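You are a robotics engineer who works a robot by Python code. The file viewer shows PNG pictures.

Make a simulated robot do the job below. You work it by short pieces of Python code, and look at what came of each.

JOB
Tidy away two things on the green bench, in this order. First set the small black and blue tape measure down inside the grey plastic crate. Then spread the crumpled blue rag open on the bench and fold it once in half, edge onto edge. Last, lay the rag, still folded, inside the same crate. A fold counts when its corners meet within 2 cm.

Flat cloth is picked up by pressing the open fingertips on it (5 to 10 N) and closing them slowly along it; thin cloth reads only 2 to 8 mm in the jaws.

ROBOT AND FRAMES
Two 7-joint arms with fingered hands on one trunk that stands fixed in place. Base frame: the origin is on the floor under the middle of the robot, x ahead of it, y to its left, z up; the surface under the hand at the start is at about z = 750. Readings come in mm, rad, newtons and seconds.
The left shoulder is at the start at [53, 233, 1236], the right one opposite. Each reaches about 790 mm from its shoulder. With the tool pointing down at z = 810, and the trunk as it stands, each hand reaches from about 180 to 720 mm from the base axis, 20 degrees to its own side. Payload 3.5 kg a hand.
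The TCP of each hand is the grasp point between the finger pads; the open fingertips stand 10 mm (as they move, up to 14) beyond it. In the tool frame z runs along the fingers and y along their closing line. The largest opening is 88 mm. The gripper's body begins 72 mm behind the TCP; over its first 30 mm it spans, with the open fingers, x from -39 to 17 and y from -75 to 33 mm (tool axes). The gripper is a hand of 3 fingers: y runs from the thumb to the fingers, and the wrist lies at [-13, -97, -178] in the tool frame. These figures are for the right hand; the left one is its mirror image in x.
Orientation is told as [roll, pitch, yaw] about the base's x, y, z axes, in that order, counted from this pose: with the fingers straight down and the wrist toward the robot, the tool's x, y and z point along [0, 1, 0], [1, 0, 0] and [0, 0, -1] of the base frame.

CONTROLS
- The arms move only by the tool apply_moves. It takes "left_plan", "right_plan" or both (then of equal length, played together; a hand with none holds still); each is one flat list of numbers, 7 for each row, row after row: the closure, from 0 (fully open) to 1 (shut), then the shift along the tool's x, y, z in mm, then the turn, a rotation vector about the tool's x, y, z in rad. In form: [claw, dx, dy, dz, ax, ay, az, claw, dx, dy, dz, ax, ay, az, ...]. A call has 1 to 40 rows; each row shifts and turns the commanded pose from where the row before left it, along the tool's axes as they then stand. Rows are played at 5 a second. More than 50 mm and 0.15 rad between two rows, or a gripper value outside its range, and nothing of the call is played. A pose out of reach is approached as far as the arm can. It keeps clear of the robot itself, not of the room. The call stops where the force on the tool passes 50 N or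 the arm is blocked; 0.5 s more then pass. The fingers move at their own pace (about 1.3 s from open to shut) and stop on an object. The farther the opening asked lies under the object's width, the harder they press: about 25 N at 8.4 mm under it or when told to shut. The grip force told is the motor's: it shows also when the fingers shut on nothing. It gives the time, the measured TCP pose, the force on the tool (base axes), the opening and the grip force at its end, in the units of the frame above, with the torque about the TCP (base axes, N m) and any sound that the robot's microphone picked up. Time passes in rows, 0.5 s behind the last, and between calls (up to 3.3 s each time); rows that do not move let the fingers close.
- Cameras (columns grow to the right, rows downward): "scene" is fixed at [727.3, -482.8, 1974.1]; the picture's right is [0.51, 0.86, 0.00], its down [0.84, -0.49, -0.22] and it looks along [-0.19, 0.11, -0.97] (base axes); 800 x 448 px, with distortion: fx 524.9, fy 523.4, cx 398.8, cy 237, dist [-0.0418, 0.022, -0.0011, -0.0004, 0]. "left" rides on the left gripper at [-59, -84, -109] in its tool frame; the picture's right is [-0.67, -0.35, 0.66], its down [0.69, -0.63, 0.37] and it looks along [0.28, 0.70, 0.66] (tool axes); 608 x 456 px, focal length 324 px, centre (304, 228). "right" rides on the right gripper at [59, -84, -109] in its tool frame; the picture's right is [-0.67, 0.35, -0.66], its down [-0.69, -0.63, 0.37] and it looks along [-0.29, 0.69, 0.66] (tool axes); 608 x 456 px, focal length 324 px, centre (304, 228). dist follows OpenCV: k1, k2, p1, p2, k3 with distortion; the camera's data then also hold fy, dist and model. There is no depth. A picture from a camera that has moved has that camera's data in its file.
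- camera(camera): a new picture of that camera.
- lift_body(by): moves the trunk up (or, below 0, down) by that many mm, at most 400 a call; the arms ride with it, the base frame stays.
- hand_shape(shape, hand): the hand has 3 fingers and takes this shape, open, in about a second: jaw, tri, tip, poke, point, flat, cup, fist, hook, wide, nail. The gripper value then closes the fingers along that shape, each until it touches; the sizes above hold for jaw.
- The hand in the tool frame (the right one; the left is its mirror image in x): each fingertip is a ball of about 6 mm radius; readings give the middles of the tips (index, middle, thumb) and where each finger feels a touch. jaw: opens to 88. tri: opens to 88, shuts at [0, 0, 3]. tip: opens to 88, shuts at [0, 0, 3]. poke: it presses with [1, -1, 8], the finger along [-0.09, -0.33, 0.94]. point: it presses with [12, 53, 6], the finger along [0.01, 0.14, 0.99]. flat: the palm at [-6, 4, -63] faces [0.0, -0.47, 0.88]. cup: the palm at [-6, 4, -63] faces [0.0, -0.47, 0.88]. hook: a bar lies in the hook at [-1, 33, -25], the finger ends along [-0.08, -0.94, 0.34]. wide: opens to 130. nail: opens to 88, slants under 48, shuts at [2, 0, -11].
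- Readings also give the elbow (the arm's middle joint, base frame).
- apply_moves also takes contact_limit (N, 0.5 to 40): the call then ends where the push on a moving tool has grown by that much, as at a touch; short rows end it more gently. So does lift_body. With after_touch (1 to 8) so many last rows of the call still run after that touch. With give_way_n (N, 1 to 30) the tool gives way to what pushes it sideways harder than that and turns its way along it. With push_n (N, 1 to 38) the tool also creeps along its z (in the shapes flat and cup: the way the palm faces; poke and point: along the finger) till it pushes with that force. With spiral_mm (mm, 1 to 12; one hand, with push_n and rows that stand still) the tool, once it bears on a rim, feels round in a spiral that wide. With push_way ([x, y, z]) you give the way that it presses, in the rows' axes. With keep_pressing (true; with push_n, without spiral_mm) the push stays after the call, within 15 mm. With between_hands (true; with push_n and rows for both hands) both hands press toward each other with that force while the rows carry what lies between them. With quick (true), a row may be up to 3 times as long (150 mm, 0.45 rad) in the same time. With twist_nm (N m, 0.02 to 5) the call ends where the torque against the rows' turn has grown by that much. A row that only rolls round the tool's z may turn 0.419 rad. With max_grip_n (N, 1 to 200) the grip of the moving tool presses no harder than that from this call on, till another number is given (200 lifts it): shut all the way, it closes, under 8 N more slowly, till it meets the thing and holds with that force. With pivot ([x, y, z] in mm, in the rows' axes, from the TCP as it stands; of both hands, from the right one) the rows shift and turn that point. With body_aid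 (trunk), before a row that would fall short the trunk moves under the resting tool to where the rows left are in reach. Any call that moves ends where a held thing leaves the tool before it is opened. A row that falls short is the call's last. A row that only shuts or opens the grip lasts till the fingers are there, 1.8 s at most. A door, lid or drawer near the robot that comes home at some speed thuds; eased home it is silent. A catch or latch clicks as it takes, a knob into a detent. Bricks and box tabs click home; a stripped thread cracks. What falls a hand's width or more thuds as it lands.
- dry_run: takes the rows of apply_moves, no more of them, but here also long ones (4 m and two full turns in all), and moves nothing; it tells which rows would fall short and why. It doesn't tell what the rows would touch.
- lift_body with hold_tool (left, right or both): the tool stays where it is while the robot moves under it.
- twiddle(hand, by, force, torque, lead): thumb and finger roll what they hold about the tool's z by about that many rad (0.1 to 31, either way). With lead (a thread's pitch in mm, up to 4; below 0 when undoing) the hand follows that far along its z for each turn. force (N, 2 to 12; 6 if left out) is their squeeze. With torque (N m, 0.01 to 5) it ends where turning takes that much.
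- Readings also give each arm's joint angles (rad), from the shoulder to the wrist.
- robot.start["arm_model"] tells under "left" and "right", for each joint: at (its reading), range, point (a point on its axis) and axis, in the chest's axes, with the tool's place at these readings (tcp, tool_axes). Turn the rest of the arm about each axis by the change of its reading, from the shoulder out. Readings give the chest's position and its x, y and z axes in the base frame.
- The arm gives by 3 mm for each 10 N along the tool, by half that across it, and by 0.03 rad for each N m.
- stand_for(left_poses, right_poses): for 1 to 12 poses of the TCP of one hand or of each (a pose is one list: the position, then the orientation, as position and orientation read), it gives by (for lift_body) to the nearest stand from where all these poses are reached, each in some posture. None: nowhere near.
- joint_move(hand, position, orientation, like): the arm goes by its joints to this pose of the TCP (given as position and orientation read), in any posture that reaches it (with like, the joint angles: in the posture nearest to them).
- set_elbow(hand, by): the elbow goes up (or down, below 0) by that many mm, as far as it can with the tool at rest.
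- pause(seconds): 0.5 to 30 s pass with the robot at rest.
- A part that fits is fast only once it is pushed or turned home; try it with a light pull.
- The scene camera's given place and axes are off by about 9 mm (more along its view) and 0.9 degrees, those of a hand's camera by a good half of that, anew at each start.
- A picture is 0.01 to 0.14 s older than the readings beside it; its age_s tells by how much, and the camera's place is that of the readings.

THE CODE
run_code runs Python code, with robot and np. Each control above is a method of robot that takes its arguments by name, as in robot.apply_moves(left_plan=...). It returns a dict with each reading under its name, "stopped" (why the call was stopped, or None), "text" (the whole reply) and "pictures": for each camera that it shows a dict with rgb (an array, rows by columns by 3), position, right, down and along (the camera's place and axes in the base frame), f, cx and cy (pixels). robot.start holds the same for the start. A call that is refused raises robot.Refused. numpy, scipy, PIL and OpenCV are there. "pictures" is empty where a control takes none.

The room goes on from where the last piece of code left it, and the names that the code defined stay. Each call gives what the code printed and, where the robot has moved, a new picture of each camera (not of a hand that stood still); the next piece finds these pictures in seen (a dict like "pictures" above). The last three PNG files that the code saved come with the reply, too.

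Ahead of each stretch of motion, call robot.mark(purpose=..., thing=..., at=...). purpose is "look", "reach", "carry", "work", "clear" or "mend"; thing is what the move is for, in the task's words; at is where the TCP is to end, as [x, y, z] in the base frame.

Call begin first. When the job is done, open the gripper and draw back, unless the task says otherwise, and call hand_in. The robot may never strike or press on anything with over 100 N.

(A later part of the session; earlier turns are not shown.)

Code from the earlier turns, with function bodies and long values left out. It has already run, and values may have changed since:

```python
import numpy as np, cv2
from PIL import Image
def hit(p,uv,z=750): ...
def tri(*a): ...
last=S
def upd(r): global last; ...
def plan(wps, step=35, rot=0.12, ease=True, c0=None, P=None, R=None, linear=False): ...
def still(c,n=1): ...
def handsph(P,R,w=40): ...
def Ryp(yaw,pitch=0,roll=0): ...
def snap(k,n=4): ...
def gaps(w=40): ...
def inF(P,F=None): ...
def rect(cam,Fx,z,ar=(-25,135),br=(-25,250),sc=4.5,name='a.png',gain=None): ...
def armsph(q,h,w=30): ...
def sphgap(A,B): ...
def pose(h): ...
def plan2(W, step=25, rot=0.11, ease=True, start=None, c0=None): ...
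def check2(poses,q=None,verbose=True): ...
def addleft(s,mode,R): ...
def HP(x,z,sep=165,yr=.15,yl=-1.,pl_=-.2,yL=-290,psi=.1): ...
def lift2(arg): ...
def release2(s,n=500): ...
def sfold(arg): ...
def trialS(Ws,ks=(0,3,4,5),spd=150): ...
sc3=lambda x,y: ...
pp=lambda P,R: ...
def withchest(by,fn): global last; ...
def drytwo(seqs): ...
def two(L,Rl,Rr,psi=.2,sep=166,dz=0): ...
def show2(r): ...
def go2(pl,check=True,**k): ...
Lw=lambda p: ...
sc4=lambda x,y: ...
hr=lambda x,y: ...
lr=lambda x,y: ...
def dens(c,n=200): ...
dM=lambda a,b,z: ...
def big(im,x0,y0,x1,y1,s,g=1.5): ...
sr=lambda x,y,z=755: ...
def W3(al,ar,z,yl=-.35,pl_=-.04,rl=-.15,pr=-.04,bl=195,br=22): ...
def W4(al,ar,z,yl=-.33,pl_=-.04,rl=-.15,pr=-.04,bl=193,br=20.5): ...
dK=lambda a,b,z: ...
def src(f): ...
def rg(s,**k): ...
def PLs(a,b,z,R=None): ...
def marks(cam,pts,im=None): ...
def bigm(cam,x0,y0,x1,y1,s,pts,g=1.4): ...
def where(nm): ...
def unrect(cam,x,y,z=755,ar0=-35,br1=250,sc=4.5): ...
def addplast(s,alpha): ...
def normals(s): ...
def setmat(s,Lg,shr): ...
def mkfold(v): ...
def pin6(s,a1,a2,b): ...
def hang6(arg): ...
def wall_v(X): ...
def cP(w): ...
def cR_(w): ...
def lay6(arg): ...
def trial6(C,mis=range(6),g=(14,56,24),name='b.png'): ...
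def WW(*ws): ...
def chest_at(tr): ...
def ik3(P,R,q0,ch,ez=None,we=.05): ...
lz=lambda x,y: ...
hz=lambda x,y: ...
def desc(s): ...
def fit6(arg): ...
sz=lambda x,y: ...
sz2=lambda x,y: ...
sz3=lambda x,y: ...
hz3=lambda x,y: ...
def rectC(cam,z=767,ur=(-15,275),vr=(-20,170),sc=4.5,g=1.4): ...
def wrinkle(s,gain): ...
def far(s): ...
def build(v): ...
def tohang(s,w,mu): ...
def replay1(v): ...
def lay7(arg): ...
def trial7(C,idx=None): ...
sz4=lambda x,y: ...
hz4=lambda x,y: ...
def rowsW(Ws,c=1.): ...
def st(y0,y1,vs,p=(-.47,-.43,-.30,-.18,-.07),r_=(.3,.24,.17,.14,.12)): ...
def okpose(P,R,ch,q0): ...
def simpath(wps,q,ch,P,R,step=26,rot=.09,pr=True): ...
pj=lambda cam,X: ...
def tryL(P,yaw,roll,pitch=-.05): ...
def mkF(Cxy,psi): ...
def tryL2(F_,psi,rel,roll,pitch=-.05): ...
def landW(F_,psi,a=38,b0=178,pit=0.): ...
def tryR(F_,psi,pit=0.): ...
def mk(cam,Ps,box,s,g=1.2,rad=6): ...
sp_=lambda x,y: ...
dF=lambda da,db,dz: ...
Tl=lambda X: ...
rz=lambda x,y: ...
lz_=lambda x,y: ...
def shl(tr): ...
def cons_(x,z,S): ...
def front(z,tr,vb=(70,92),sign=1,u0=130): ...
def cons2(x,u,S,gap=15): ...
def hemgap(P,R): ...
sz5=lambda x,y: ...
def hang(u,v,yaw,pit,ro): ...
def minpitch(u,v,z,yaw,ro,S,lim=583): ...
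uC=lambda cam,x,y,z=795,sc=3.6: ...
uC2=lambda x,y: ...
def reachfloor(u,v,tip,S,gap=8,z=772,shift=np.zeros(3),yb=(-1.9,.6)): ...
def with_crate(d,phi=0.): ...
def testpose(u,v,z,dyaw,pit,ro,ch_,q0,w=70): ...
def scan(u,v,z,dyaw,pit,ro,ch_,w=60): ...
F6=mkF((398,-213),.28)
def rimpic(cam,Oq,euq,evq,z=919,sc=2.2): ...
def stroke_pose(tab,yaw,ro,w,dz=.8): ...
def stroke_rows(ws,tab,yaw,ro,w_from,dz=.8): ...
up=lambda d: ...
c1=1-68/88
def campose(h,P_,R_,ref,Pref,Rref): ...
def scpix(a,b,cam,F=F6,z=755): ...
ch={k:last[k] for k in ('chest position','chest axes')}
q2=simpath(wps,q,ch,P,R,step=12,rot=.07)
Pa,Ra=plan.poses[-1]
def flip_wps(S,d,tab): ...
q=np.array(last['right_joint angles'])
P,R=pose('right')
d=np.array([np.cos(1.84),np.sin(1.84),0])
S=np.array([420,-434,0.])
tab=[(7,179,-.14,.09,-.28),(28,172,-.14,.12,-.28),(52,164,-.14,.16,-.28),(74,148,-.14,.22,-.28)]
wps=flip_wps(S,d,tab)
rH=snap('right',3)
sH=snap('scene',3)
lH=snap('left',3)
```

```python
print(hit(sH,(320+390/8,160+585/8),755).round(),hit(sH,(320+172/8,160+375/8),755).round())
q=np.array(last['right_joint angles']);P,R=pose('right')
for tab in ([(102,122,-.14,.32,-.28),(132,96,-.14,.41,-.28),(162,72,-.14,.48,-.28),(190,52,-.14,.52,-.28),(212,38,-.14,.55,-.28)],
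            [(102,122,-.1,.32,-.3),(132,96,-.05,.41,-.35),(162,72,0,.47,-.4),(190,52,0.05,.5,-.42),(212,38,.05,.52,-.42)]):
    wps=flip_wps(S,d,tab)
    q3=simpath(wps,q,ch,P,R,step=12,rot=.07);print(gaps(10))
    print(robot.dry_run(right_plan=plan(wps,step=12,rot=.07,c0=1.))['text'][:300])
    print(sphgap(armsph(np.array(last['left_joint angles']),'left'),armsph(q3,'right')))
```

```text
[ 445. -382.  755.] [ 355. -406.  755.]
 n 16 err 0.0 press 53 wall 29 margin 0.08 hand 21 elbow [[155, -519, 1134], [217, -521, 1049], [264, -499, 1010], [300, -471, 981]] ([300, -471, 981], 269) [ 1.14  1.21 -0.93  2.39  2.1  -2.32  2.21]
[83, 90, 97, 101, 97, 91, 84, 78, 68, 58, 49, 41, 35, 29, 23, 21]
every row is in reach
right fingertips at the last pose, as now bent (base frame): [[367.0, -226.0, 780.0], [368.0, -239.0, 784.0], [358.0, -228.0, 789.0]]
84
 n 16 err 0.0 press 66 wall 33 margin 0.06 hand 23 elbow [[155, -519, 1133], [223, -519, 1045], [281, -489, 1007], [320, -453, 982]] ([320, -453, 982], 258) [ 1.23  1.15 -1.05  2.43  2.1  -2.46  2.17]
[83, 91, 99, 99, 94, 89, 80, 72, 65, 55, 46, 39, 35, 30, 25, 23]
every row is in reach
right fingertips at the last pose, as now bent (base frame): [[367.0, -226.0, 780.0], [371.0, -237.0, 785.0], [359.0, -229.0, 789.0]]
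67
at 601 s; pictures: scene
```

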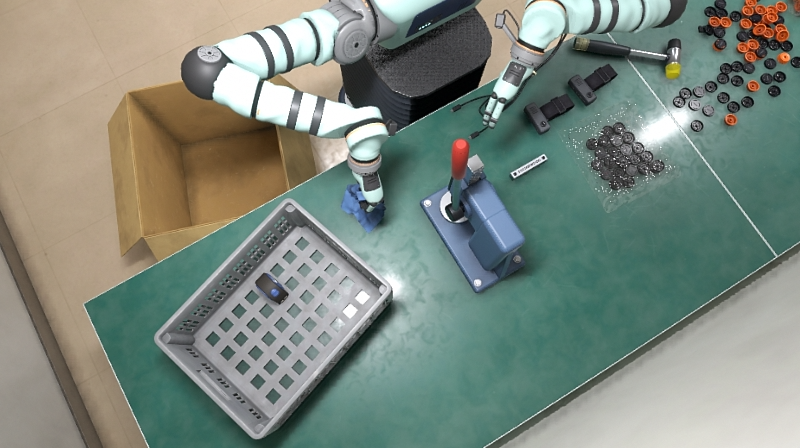

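```python
src(ik3)
tab=[(102,122,-.14,.32,-.28),(132,96,-.14,.41,-.28),(162,72,-.14,.48,-.28),(190,52,-.14,.52,-.28),(212,38,-.14,.55,-.28)]
wps=flip_wps(S,d,tab)
for k in (1,2,4):
  qq=q.copy()
  for kk in range(k+1): qq,e,g,E,dd=ik3(wps[kk][0],wps[kk][1],qq,ch)
  for ez in (1000,1050,1100,1150,1200):
    for it in range(4): qq,e,g,E,dd=ik3(wps[k][0],wps[k][1],qq,ch,ez=ez,we=.04)
    print(k,ez,round(e,1),g,E,dd,qq.round(2))
```

```text
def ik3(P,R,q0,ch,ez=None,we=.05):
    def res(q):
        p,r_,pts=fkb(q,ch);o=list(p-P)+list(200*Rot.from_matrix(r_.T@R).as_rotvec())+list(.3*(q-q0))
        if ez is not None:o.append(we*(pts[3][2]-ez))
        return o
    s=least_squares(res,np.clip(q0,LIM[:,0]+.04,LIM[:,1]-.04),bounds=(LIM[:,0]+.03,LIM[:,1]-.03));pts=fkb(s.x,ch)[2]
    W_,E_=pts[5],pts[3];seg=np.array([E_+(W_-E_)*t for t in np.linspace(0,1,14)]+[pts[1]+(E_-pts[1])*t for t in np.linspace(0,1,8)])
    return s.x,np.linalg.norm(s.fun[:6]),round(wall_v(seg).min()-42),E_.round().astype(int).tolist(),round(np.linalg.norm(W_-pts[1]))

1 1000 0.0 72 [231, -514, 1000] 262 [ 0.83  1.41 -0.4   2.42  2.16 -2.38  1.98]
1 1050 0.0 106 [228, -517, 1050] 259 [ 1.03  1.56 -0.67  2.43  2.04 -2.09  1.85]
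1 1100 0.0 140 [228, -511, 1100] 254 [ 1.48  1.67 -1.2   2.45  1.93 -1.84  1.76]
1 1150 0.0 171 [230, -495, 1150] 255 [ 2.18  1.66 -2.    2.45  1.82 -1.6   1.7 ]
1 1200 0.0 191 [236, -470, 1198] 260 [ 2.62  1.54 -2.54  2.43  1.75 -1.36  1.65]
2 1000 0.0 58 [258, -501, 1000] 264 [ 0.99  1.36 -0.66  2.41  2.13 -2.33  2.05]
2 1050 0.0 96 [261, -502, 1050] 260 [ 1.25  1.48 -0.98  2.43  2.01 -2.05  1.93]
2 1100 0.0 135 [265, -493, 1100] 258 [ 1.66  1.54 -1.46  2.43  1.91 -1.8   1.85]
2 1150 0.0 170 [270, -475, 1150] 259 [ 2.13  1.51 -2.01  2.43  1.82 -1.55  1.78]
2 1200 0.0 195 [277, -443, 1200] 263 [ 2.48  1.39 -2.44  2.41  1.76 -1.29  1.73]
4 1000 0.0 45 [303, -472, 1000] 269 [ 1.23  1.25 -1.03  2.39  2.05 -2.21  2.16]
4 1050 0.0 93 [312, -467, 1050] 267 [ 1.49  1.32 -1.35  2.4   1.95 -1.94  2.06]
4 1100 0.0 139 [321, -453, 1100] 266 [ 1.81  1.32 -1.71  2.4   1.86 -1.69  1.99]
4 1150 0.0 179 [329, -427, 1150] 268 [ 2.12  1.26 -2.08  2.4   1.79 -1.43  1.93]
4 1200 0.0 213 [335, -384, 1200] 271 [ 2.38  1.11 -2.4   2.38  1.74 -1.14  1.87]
at 601 s; pictures: none, as the robot has not moved
```

```python
r=go2(dict(right_plan=plan(wps[:3],step=12,rot=.07,c0=1.)))
r=robot.set_elbow(hand='right',by=70);upd(r);show2(r)
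rH=snap('right',3);sH=snap('scene',3);lH=snap('left',3)
Image.fromarray(big(lH['rgb'],370,40,600,240,5,1.15)).save('l.png')
rect(sH,F6,755,ar=(-40,150),br=(-30,270),sc=4,name='b.png');
```

```text
t 603.4 stopped None
  left P [399.8, -41.4, 985.1] o [0.004, -0.152, -1.0] F [0.3, 0.7, -0.2] w 65.7 g 0.0 elbow [401.4, 342.2, 1078.3] q [1.78, 0.84, -0.9, 2.3, 1.71, -1.54, 1.36]
  right P [376.0, -278.6, 820.3] o [-0.278, 0.478, -0.141] F [0.2, 0.1, 0.4] w 6.9 g 14.0 elbow [259.1, -501.7, 1009.5] q [1.05, 1.4, -0.71, 2.44, 2.13, -2.27, 2.05]
t 604.5 stopped None
  left P [400.2, -41.5, 984.9] o [0.004, -0.152, -1.0] F [0.5, -0.2, 0.6] w 65.7 g 0.1 elbow [400.9, 338.4, 1072.7] q [1.79, 0.84, -0.9, 2.3, 1.71, -1.54, 1.36]
  right P [376.5, -278.8, 820.3] o [-0.278, 0.478, -0.141] F [-0.5, -0.2, 0.7] w 6.6 g 14.3 elbow [258.0, -497.6, 1071.8] q [1.45, 1.54, -1.19, 2.45, 1.99, -1.94, 1.91]
at 604 s; pictures: scene, right, l.png, b.png
```

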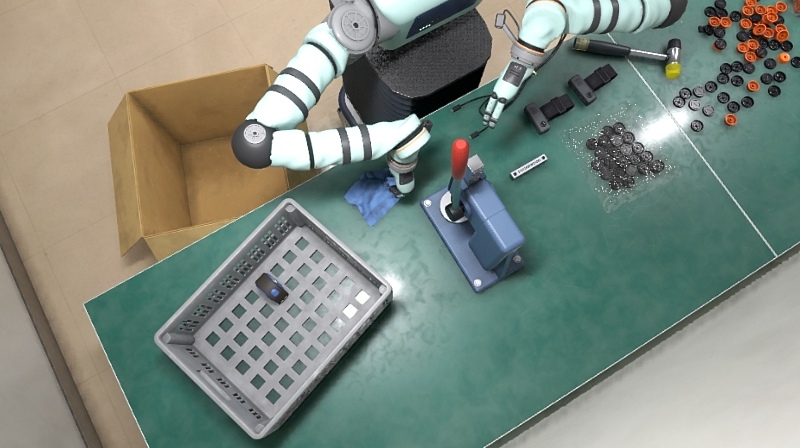

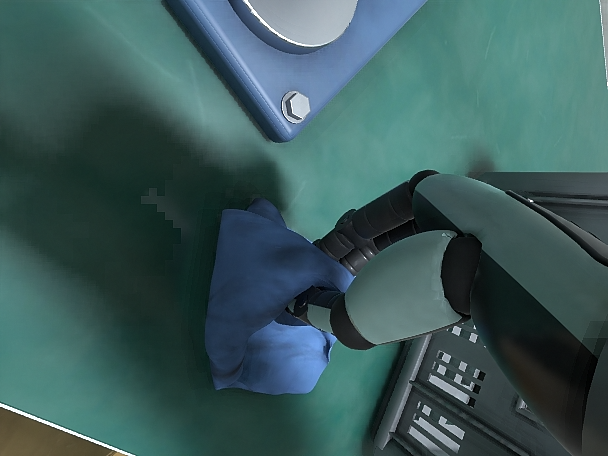

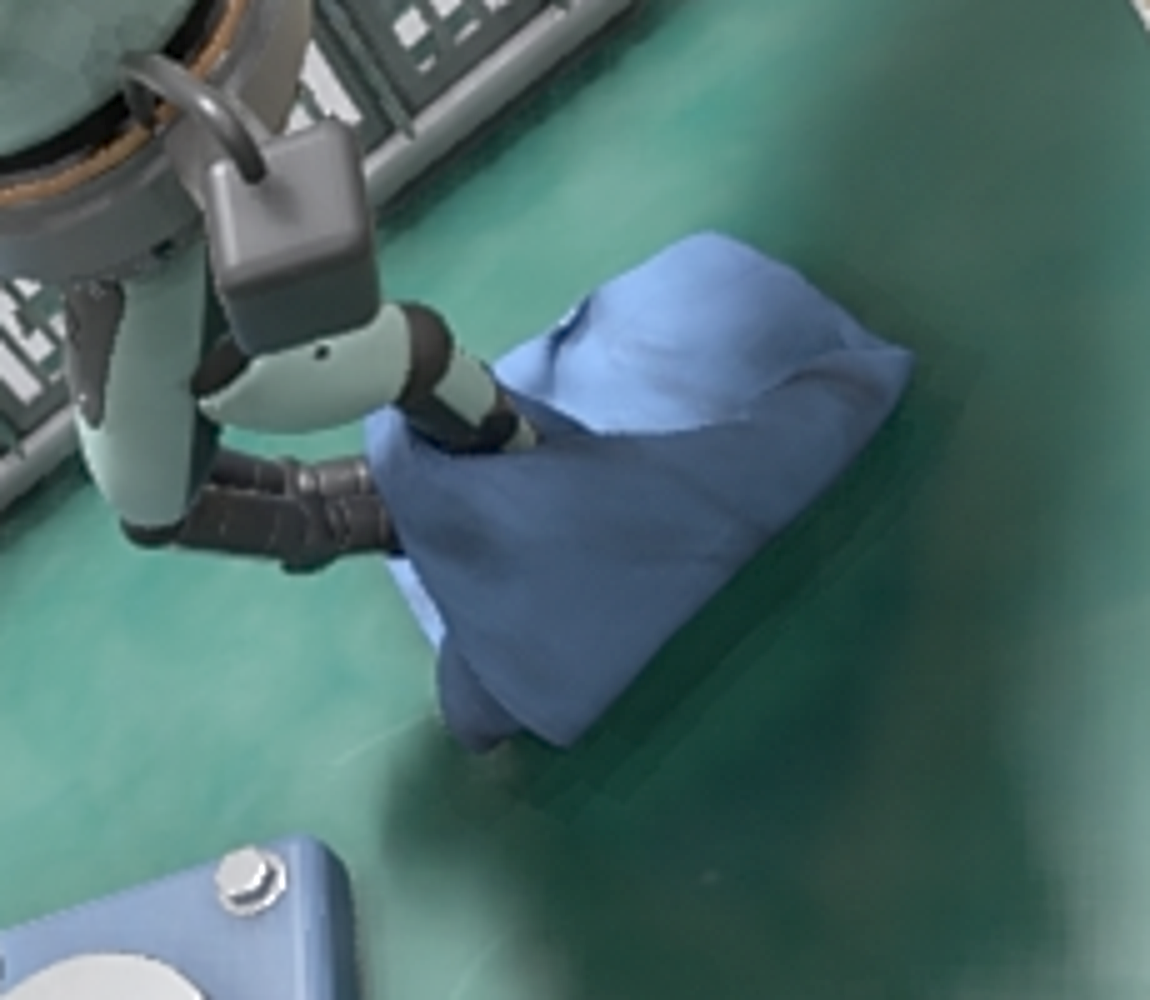

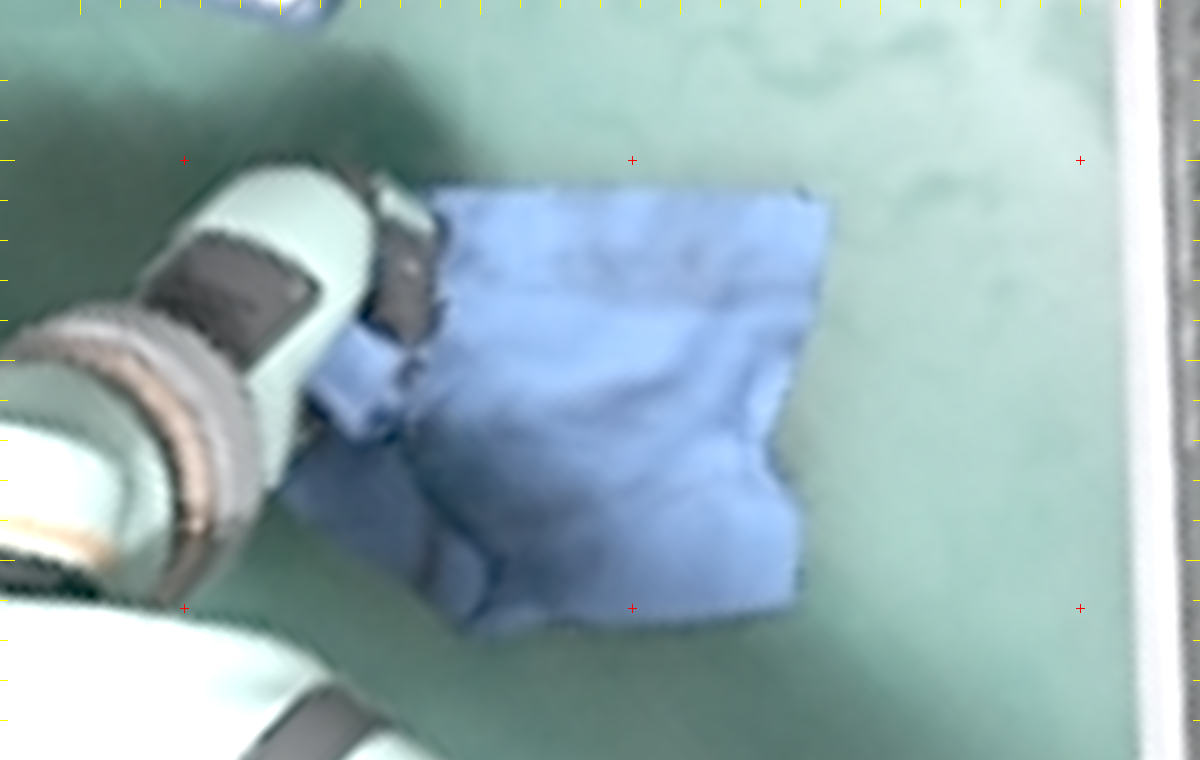

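```python
q=np.array(last['right_joint angles']);P,R=pose('right');PL,RL=pose('left');print(inF(P,F6))
ch={k:last[k] for k in ('chest position','chest axes')}
for yw,pit in ((-.14,.45),(-.14,.3),(.1,.35),(-.35,.35)):
    wr_=[(F6(36,198,815),Ryp(yw,(.48+pit)/2,-.52),1.),(F6(34,226,803),Ryp(yw,pit,-.78),1.),(F6(34,246,788),Ryp(yw,pit,-.92),1.)]
    q3=simpath(wr_,q,ch,P,R,step=12,rot=.07);print(gaps(10),min(p[2]-r_ for p,r_ in handsph(*plan.poses[-1],10)[:8]).round())
    W=[dict(right=wr_[i],left=(PL+(np.array([440,70,1040.])-PL)*f,Ryp(-1.0,-.15,0),c1)) for i,f in enumerate((.45,.85,1))]
    pl=plan2(W,step=16,rot=.07);o,qq=check2(plan2.poses,verbose=False);print(min(x[1] for x in o),min(x[2] for x in o),min(x[3] for x in o),robot.dry_run(**pl)['text'][:150])
```

```text
[ 38.8 166.7 820.3]
 n 11 err 0.0 press 47 wall 107 margin 0.06 hand 19 elbow [[270, -494, 1069], [361, -415, 1070], [413, -307, 1071]] ([413, -307, 1071], 296) [ 1.89  0.75 -1.82  2.29  2.32 -2.44  2.54]
[50, 46, 43, 41, 39, 39, 35, 31, 26, 21, 19] 809.0
82 19 111 every row is in reach
left fingertips at the last pose, as now bent (base frame): [[457.0, 35.0, 1044.0], [469.0, 43.0, 1043.0], [418.0, 104.0, 1032.0
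 n 11 err 0.0 press 48 wall 64 margin 0.03 hand 25 elbow [[269, -494, 1069], [359, -420, 1035], [416, -300, 1057]] ([416, -300, 1057], 285) [ 1.85  0.71 -1.81  2.33  2.45 -2.7   2.9 ]
[51, 47, 44, 43, 43, 42, 41, 39, 34, 28, 25] 812.0
82 25 112 every row is in reach
left fingertips at the last pose, as now bent (base frame): [[457.0, 35.0, 1043.0], [469.0, 43.0, 1043.0], [418.0, 104.0, 1032.0
 n 13 err 11.3 press 44 wall 14 margin 0.03 hand 31 elbow [[265, -497, 1070], [312, -459, 971], [397, -273, 1165]] ([405, -221, 1152], 262) [ 2.25  0.53 -2.18  2.42  1.92 -1.91  2.36]
[52, 49, 47, 45, 44, 44, 44, 43, 43, 40, 37, 33, 31] 812.0
80 8 111 every row is in reach
left fingertips at the last pose, as now bent (base frame): [[457.0, 35.0, 1043.0], [469.0, 43.0, 1042.0], [418.0, 104.0, 1032.0
 n 11 err 0.0 press 39 wall 109 margin 0.07 hand 19 elbow [[270, -494, 1070], [365, -408, 1080], [415, -298, 1079]] ([415, -298, 1079], 313) [ 1.93  0.73 -1.86  2.22  2.41 -2.43  2.72]
[51, 47, 44, 42, 40, 38, 38, 34, 28, 22, 19] 812.0
82 19 109 every row is in reach
left fingertips at the last pose, as now bent (base frame): [[457.0, 35.0, 1044.0], [469.0, 43.0, 1043.0], [418.0, 104.0, 1032.0
at 604 s; pictures: scene
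```

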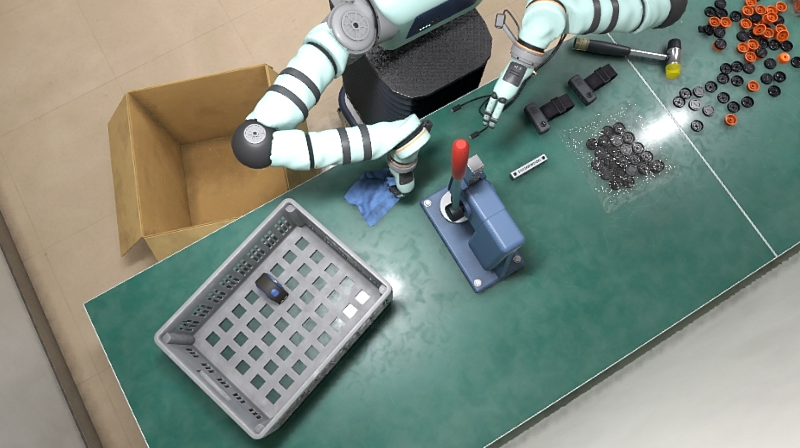

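```python
wr_=[(F6(37,198,815),Ryp(-.14,.45,-.52),1.),(F6(36,228,802),Ryp(-.14,.41,-.8),1.)]
q3=simpath(wr_,q,ch,P,R,step=12,rot=.07);print(gaps(10))
W=[dict(right=wr_[i],left=(PL+(np.array([430,40,1030.])-PL)*f,Ryp(-1.0,-.15,0),c1)) for i,f in enumerate((.55,1))]
pl=plan2(W,step=14,rot=.06);o,qq=check2(plan2.poses)
r=go2(pl)
rH=snap('right',3);sH=snap('scene',3);lH=snap('left',3)
Image.fromarray(big(lH['rgb'],370,20,600,220,5,1.15)).save('l.png')
rect(sH,F6,755,ar=(-40,150),br=(0,300),sc=4,name='b.png');
```

```text
n 9 err 0.0 press 60 wall 107 margin 0.05 hand 32 elbow [[270, -494, 1069], [363, -412, 1071]] ([396, -354, 1079], 271) [ 1.87  0.92 -1.75  2.38  2.25 -2.43  2.53]
[50, 46, 43, 42, 41, 40, 37, 33, 32]
ik,Lpress,Robst,LR [(0, 82, 44, 111), (0, 90, 39, 118), (0, 98, 36, 116), (0, 107, 34, 113), (0, 115, 33, 111), (0, 123, 32, 109), (0, 130, 31, 108), (0, 137, 30, 109), (0, 143, 29, 111), (0, 146, 29, 113)] 
 elbows {'left': [362.0, 415.0, 1080.0], 'right': [396.0, -354.0, 1079.0]} {'left': [1.7, 1.1, -0.71, 2.24, 1.98, -1.5, 1.05], 'right': [1.87, 0.92, -1.74, 2.38, 2.25, -2.43, 2.53]}
t 607.6 stopped None
  left P [429.4, 40.6, 1032.4] o [0.004, -0.154, -1.0] F [-0.1, 1.4, -0.5] w 65.7 g 0.1 elbow [358.1, 416.0, 1092.4] q [1.7, 1.12, -0.71, 2.26, 1.98, -1.48, 1.04]
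  right P [360.8, -216.7, 802.8] o [-0.798, 0.413, -0.142] F [0.4, 0.6, -0.3] w 6.6 g 14.1 elbow [395.6, -347.8, 1087.2] q [1.89, 0.9, -1.77, 2.38, 2.24, -2.38, 2.52]
at 608 s; pictures: scene, right, left, l.png, b.png
```

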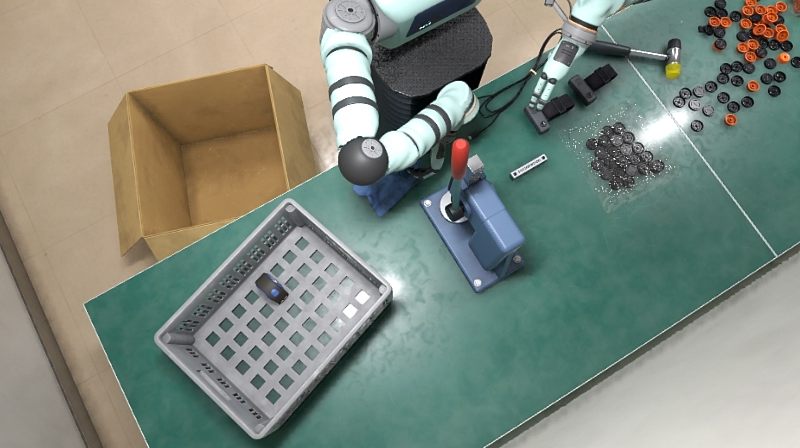

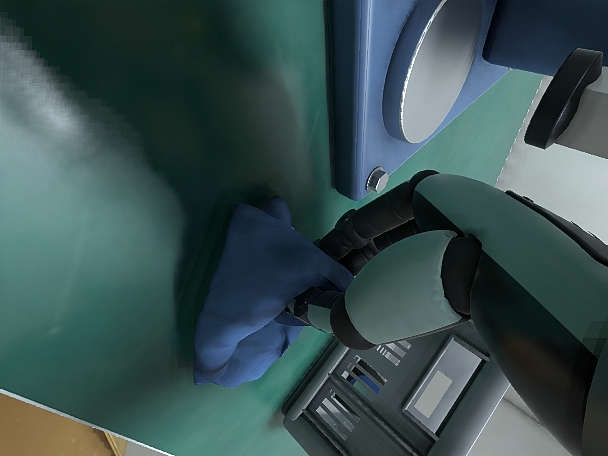

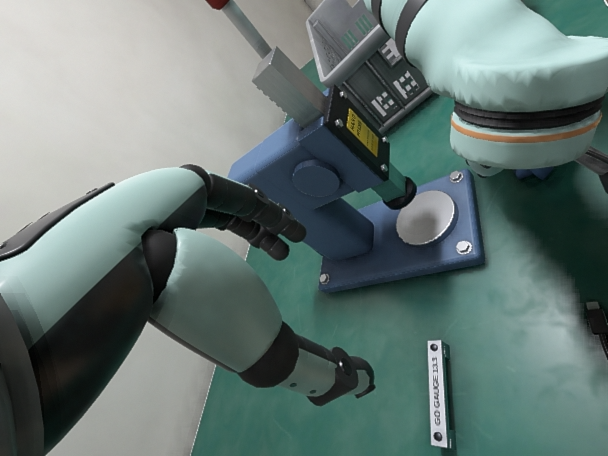

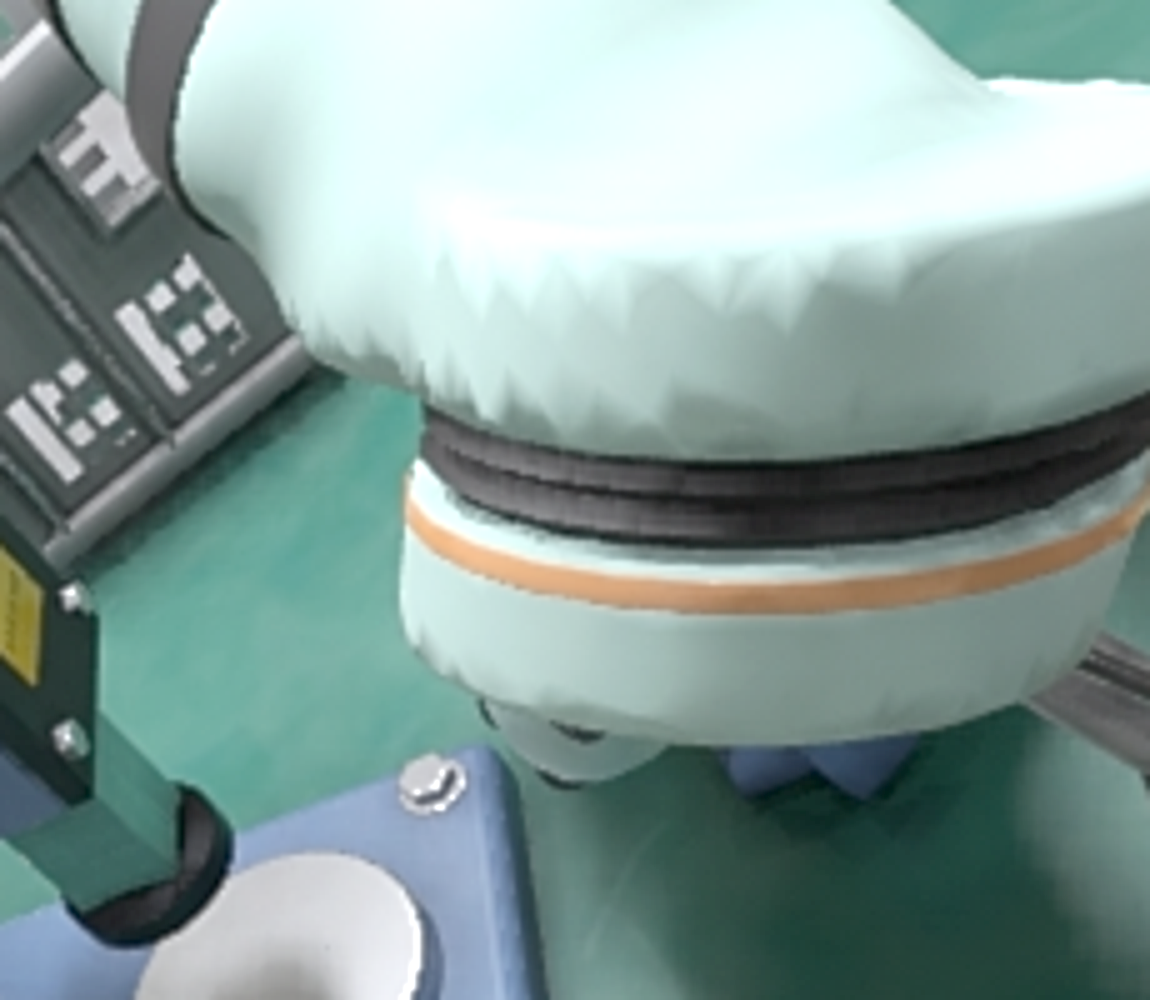

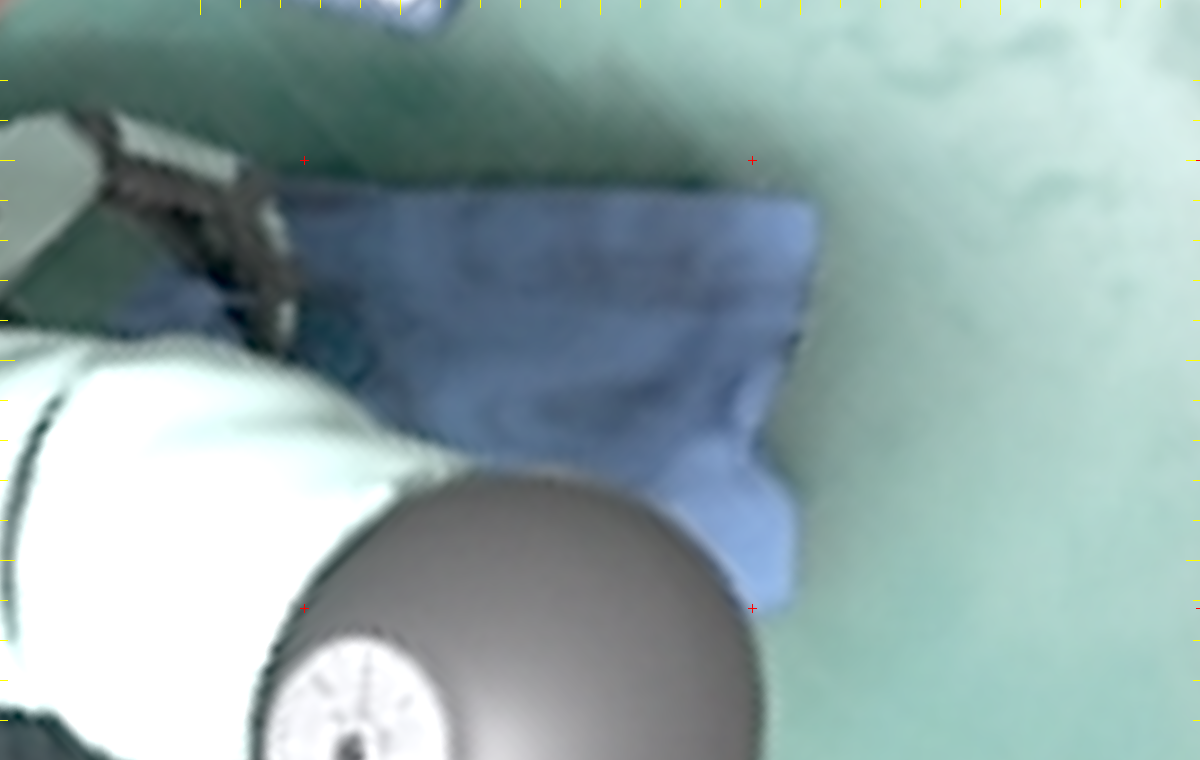

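```python
r=go2(dict(right_plan=still(1-20/130)+still(1-45/130,3)))
rH=snap('right',3);sH=snap('scene',3)
rect(sH,F6,755,ar=(-40,150),br=(30,330),sc=4,name='b.png');
```

```text
t 609.9 stopped None
  left P [429.4, 40.6, 1032.4] o [0.004, -0.154, -1.0] F [0.2, -0.5, -0.4] w 65.7 g 0.0 elbow [358.1, 416.0, 1092.4] q [1.7, 1.12, -0.71, 2.26, 1.98, -1.48, 1.04]
  right P [360.8, -216.7, 802.8] o [-0.798, 0.413, -0.142] F [-0.7, -0.1, -0.9] w 43.4 g 0.0 elbow [395.6, -347.8, 1087.2] q [1.89, 0.9, -1.77, 2.38, 2.24, -2.38, 2.52]
at 610 s; pictures: scene, right, b.png
```

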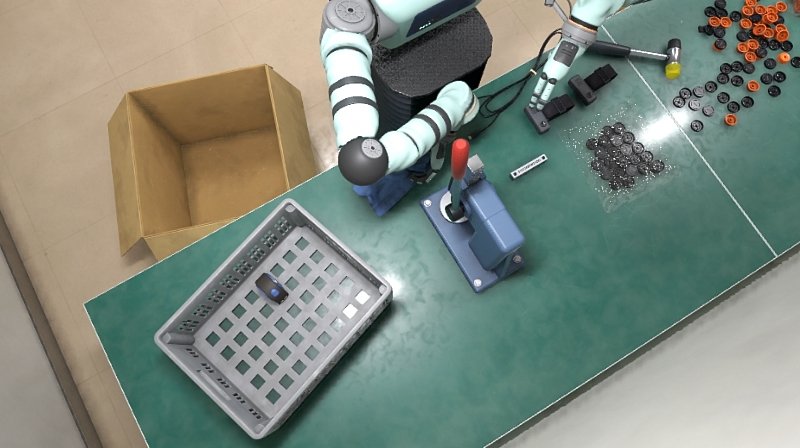

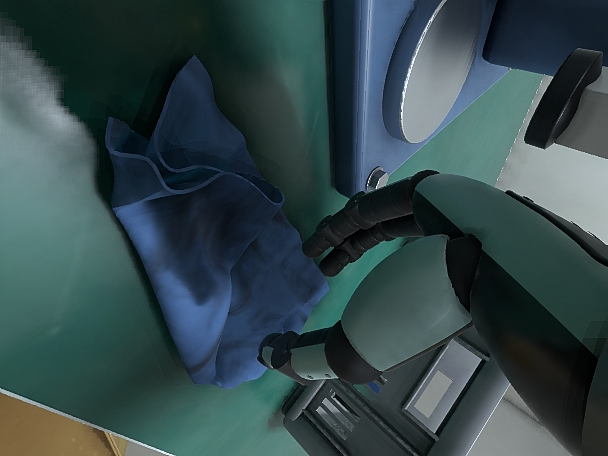

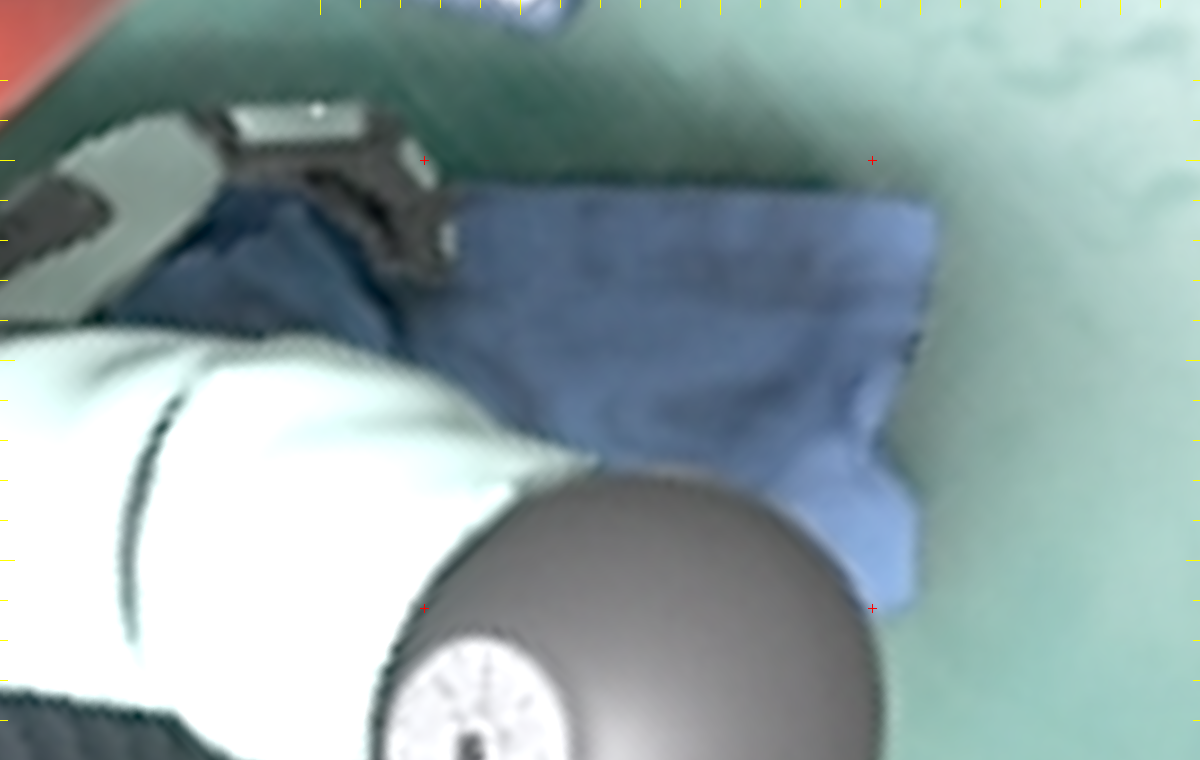

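```python
Image.fromarray(big(rH['rgb'],90,40,340,290,4,1.7)).save('r.png')
im=rect(rH,F6,757,ar=(-40,150),br=(70,340),sc=4.5,name=None);Image.fromarray(np.clip(im*1.3,0,255).astype('u1')).save('a.png')
```

```text
at 610 s; pictures: r.png, a.png
```

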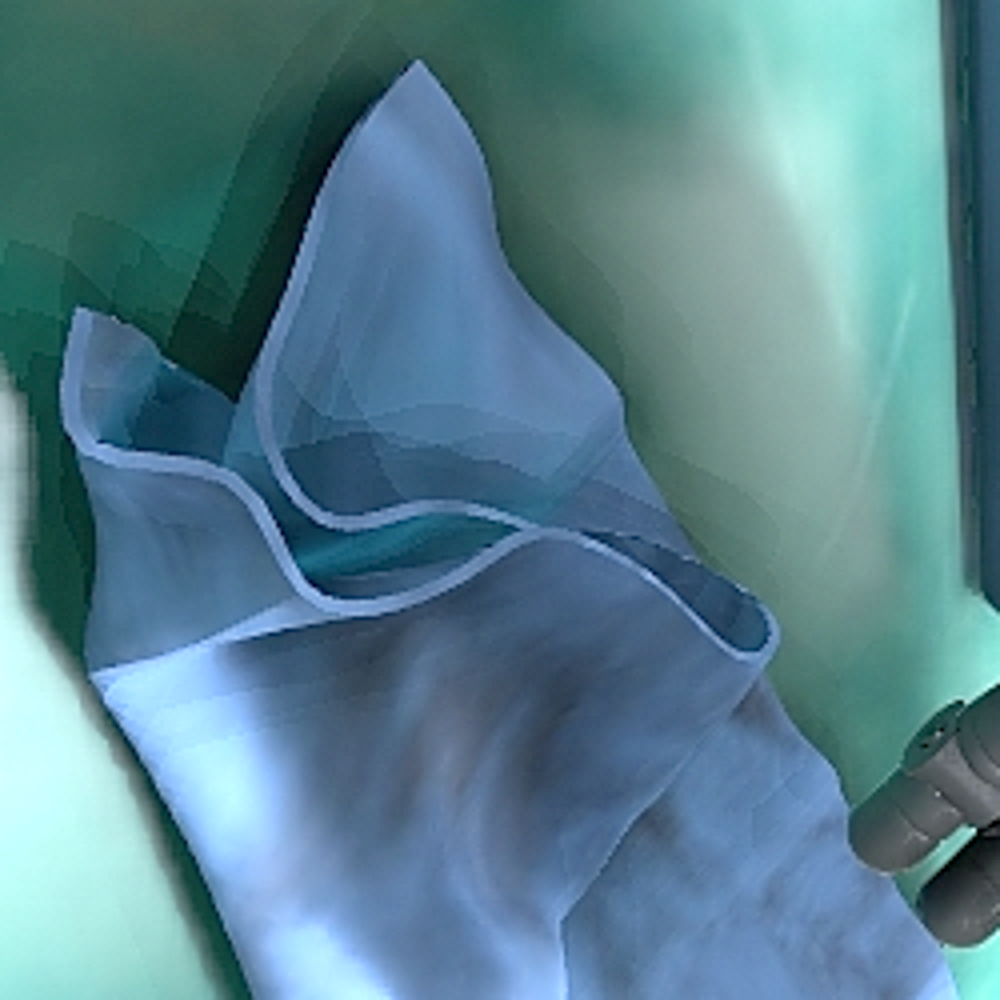

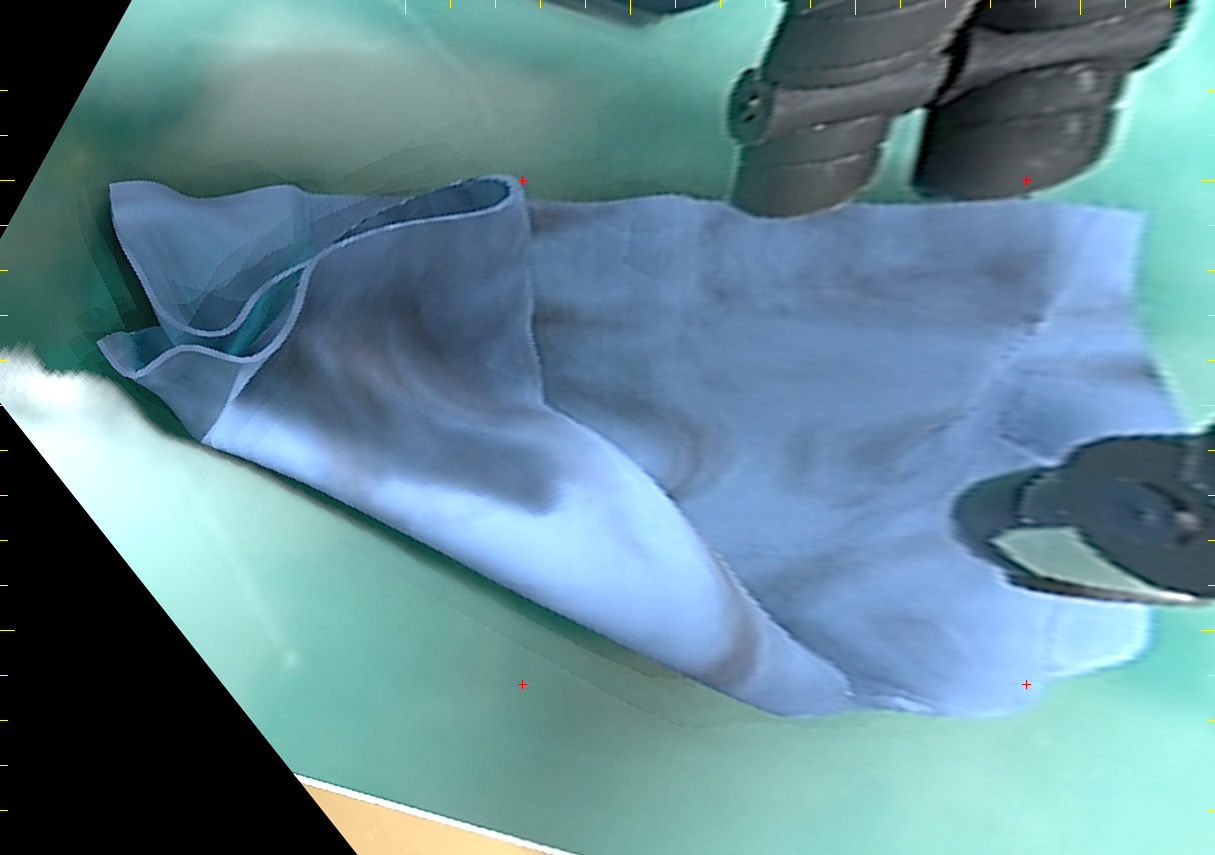

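```python
q=np.array(last['right_joint angles']);P,R=pose('right');PL,RL=pose('left')
ch={k:last[k] for k in ('chest position','chest axes')}
cR=1-45/130;cP=1-64/130
wr_=[(P+[-3,0,42],Ryp(-.14,.42,-.76),cR),(np.array([378,-268,878.]),Ryp(-.1,.45,-.38),cR),(np.array([392,-322,865.]),Ryp(.05,.32,.02),cP),(F6(52,116,820),Ryp(.22,.1,.3),cP)]
q3=simpath(wr_,q,ch,P,R,step=22,rot=.1);print(gaps(45))
q4=simpath([(F6(55,118,761),Ryp(.25,-.02,.32),cP)],q3,ch,*plan.poses[-1]);print(gaps(64))
print(robot.dry_run(right_plan=plan(wr_+[(F6(55,118,761),Ryp(.25,-.02,.32),cP)],step=22,rot=.1,c0=cR))['text'][:300])
```

```text
n 15 err 0.0 press 63 wall 70 margin 0.04 hand 42 elbow [[395, -352, 1097], [290, -472, 1116], [136, -519, 1137]] ([92, -516, 1144], 268) [ 1.47  2.15 -1.66  2.4   1.81 -0.48  0.48]
[32, 50, 49, 45, 42, 47, 58, 74, 89, 93, 93, 88, 74, 62, 57]
 n 4 err 0.0 press 223 wall 39 margin 0.12 hand 36 elbow [[95, -517, 1142]] ([117, -524, 1125], 282) [ 1.52  2.05 -2.01  2.34  1.14 -0.1   0.72]
[55, 47, 38, 36]
every row is in reach
right fingertips at the last pose, as now bent (base frame): [[401.0, -318.0, 761.0], [404.0, -331.0, 757.0], [347.0, -338.0, 759.0]]
at 610 s; pictures: scene
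```

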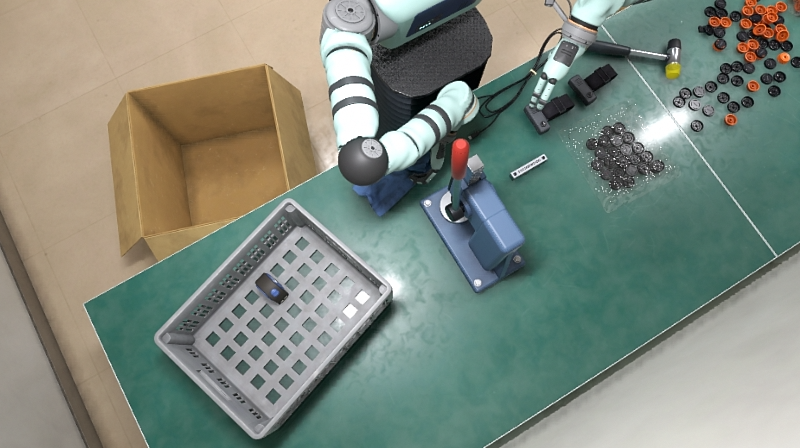

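```python
wr_=[(P+[0,0,42],Ryp(-.14,.42,-.76),cR),(np.array([388,-272,880.]),Ryp(-.1,.47,-.38),cR),(np.array([404,-326,868.]),Ryp(.05,.35,.02),cP),(F6(50,114,822),Ryp(.22,.14,.28),cP)]
q3=simpath(wr_,q,ch,P,R,step=22,rot=.1);print(gaps(45))
cL=1-60/88
wl_=[(PL+[0,0,0],RL,c1),(np.array([415,15,1015.]),Ryp(-.8,-.12,0),c1),(np.array([385,-50,960.]),Ryp(-.5,-.06,-.05),cL),(np.array([362,-105,885.]),Ryp(-.25,-.04,-.1),cL)]
pl=plan2([dict(right=a,left=b) for a,b in zip(wr_,wl_)],step=22,rot=.1,c0=dict(right=cR,left=c1));o,qq=check2(plan2.poses)
if min(x[3] for x in o)>35 and min(x[1] for x in o)>30:
    robot.mark(purpose='mend',thing='blue rag',at=[float(x) for x in F6(55,118,761)])
    r=go2(pl)
    rI=snap('right',3);sI=snap('scene',3);lI=snap('left',3)
    Image.fromarray(big(lI['rgb'],300,100,608,420,3,1.2)).save('l.png')
    rect(lI,F6,755,ar=(-40,150),br=(60,360),sc=4,name='a.png');rect(sI,F6,755,ar=(-40,150),br=(60,360),sc=4,name='b.png');
```

```text
n 14 err 0.0 press 49 wall 75 margin 0.06 hand 36 elbow [[394, -352, 1097], [282, -479, 1114], [137, -520, 1137]] ([99, -516, 1145], 271) [ 1.44  2.13 -1.59  2.39  1.83 -0.56  0.53]
[31, 49, 45, 39, 36, 44, 60, 75, 87, 95, 88, 74, 62, 57]
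ik,Lpress,Robst,LR [(0, 148, 38, 108), (0, 148, 50, 103), (0, 147, 46, 106), (0, 144, 40, 116), (0, 137, 35, 133), (0, 130, 41, 147), (0, 121, 53, 155), (0, 109, 69, 162), (0, 97, 80, 168), (0, 87, 91, 174), (0, 80, 94, 164), (0, 76, 89, 147), (0, 73, 80, 132), (0, 72, 69, 119), (0, 72, 60, 109), (0, 73, 57, 105)] 
 elbows {'left': [411.0, 191.0, 1123.0], 'right': [99.0, -516.0, 1145.0]} {'left': [2.1, 0.41, -1.43, 2.19, 1.64, -1.87, 2.68], 'right': [1.43, 2.13, -1.58, 2.39, 1.83, -0.55, 0.53]}
t 614.3 stopped None
  left P [361.4, -104.8, 884.3] o [-0.097, -0.036, -0.253] F [-0.5, 0.6, 0.1] w 58.6 g 0.1 elbow [408.8, 191.0, 1125.1] q [2.11, 0.42, -1.44, 2.21, 1.64, -1.86, 2.68]
  right P [380.6, -332.7, 823.7] o [0.28, 0.141, 0.224] F [0.0, 0.0, 0.3] w 63.7 g 0.1 elbow [98.2, -515.6, 1152.5] q [1.3, 2.13, -1.44, 2.39, 1.85, -0.54, 0.53]
at 614 s; pictures: scene, right, left, l.png, a.png, b.png
```

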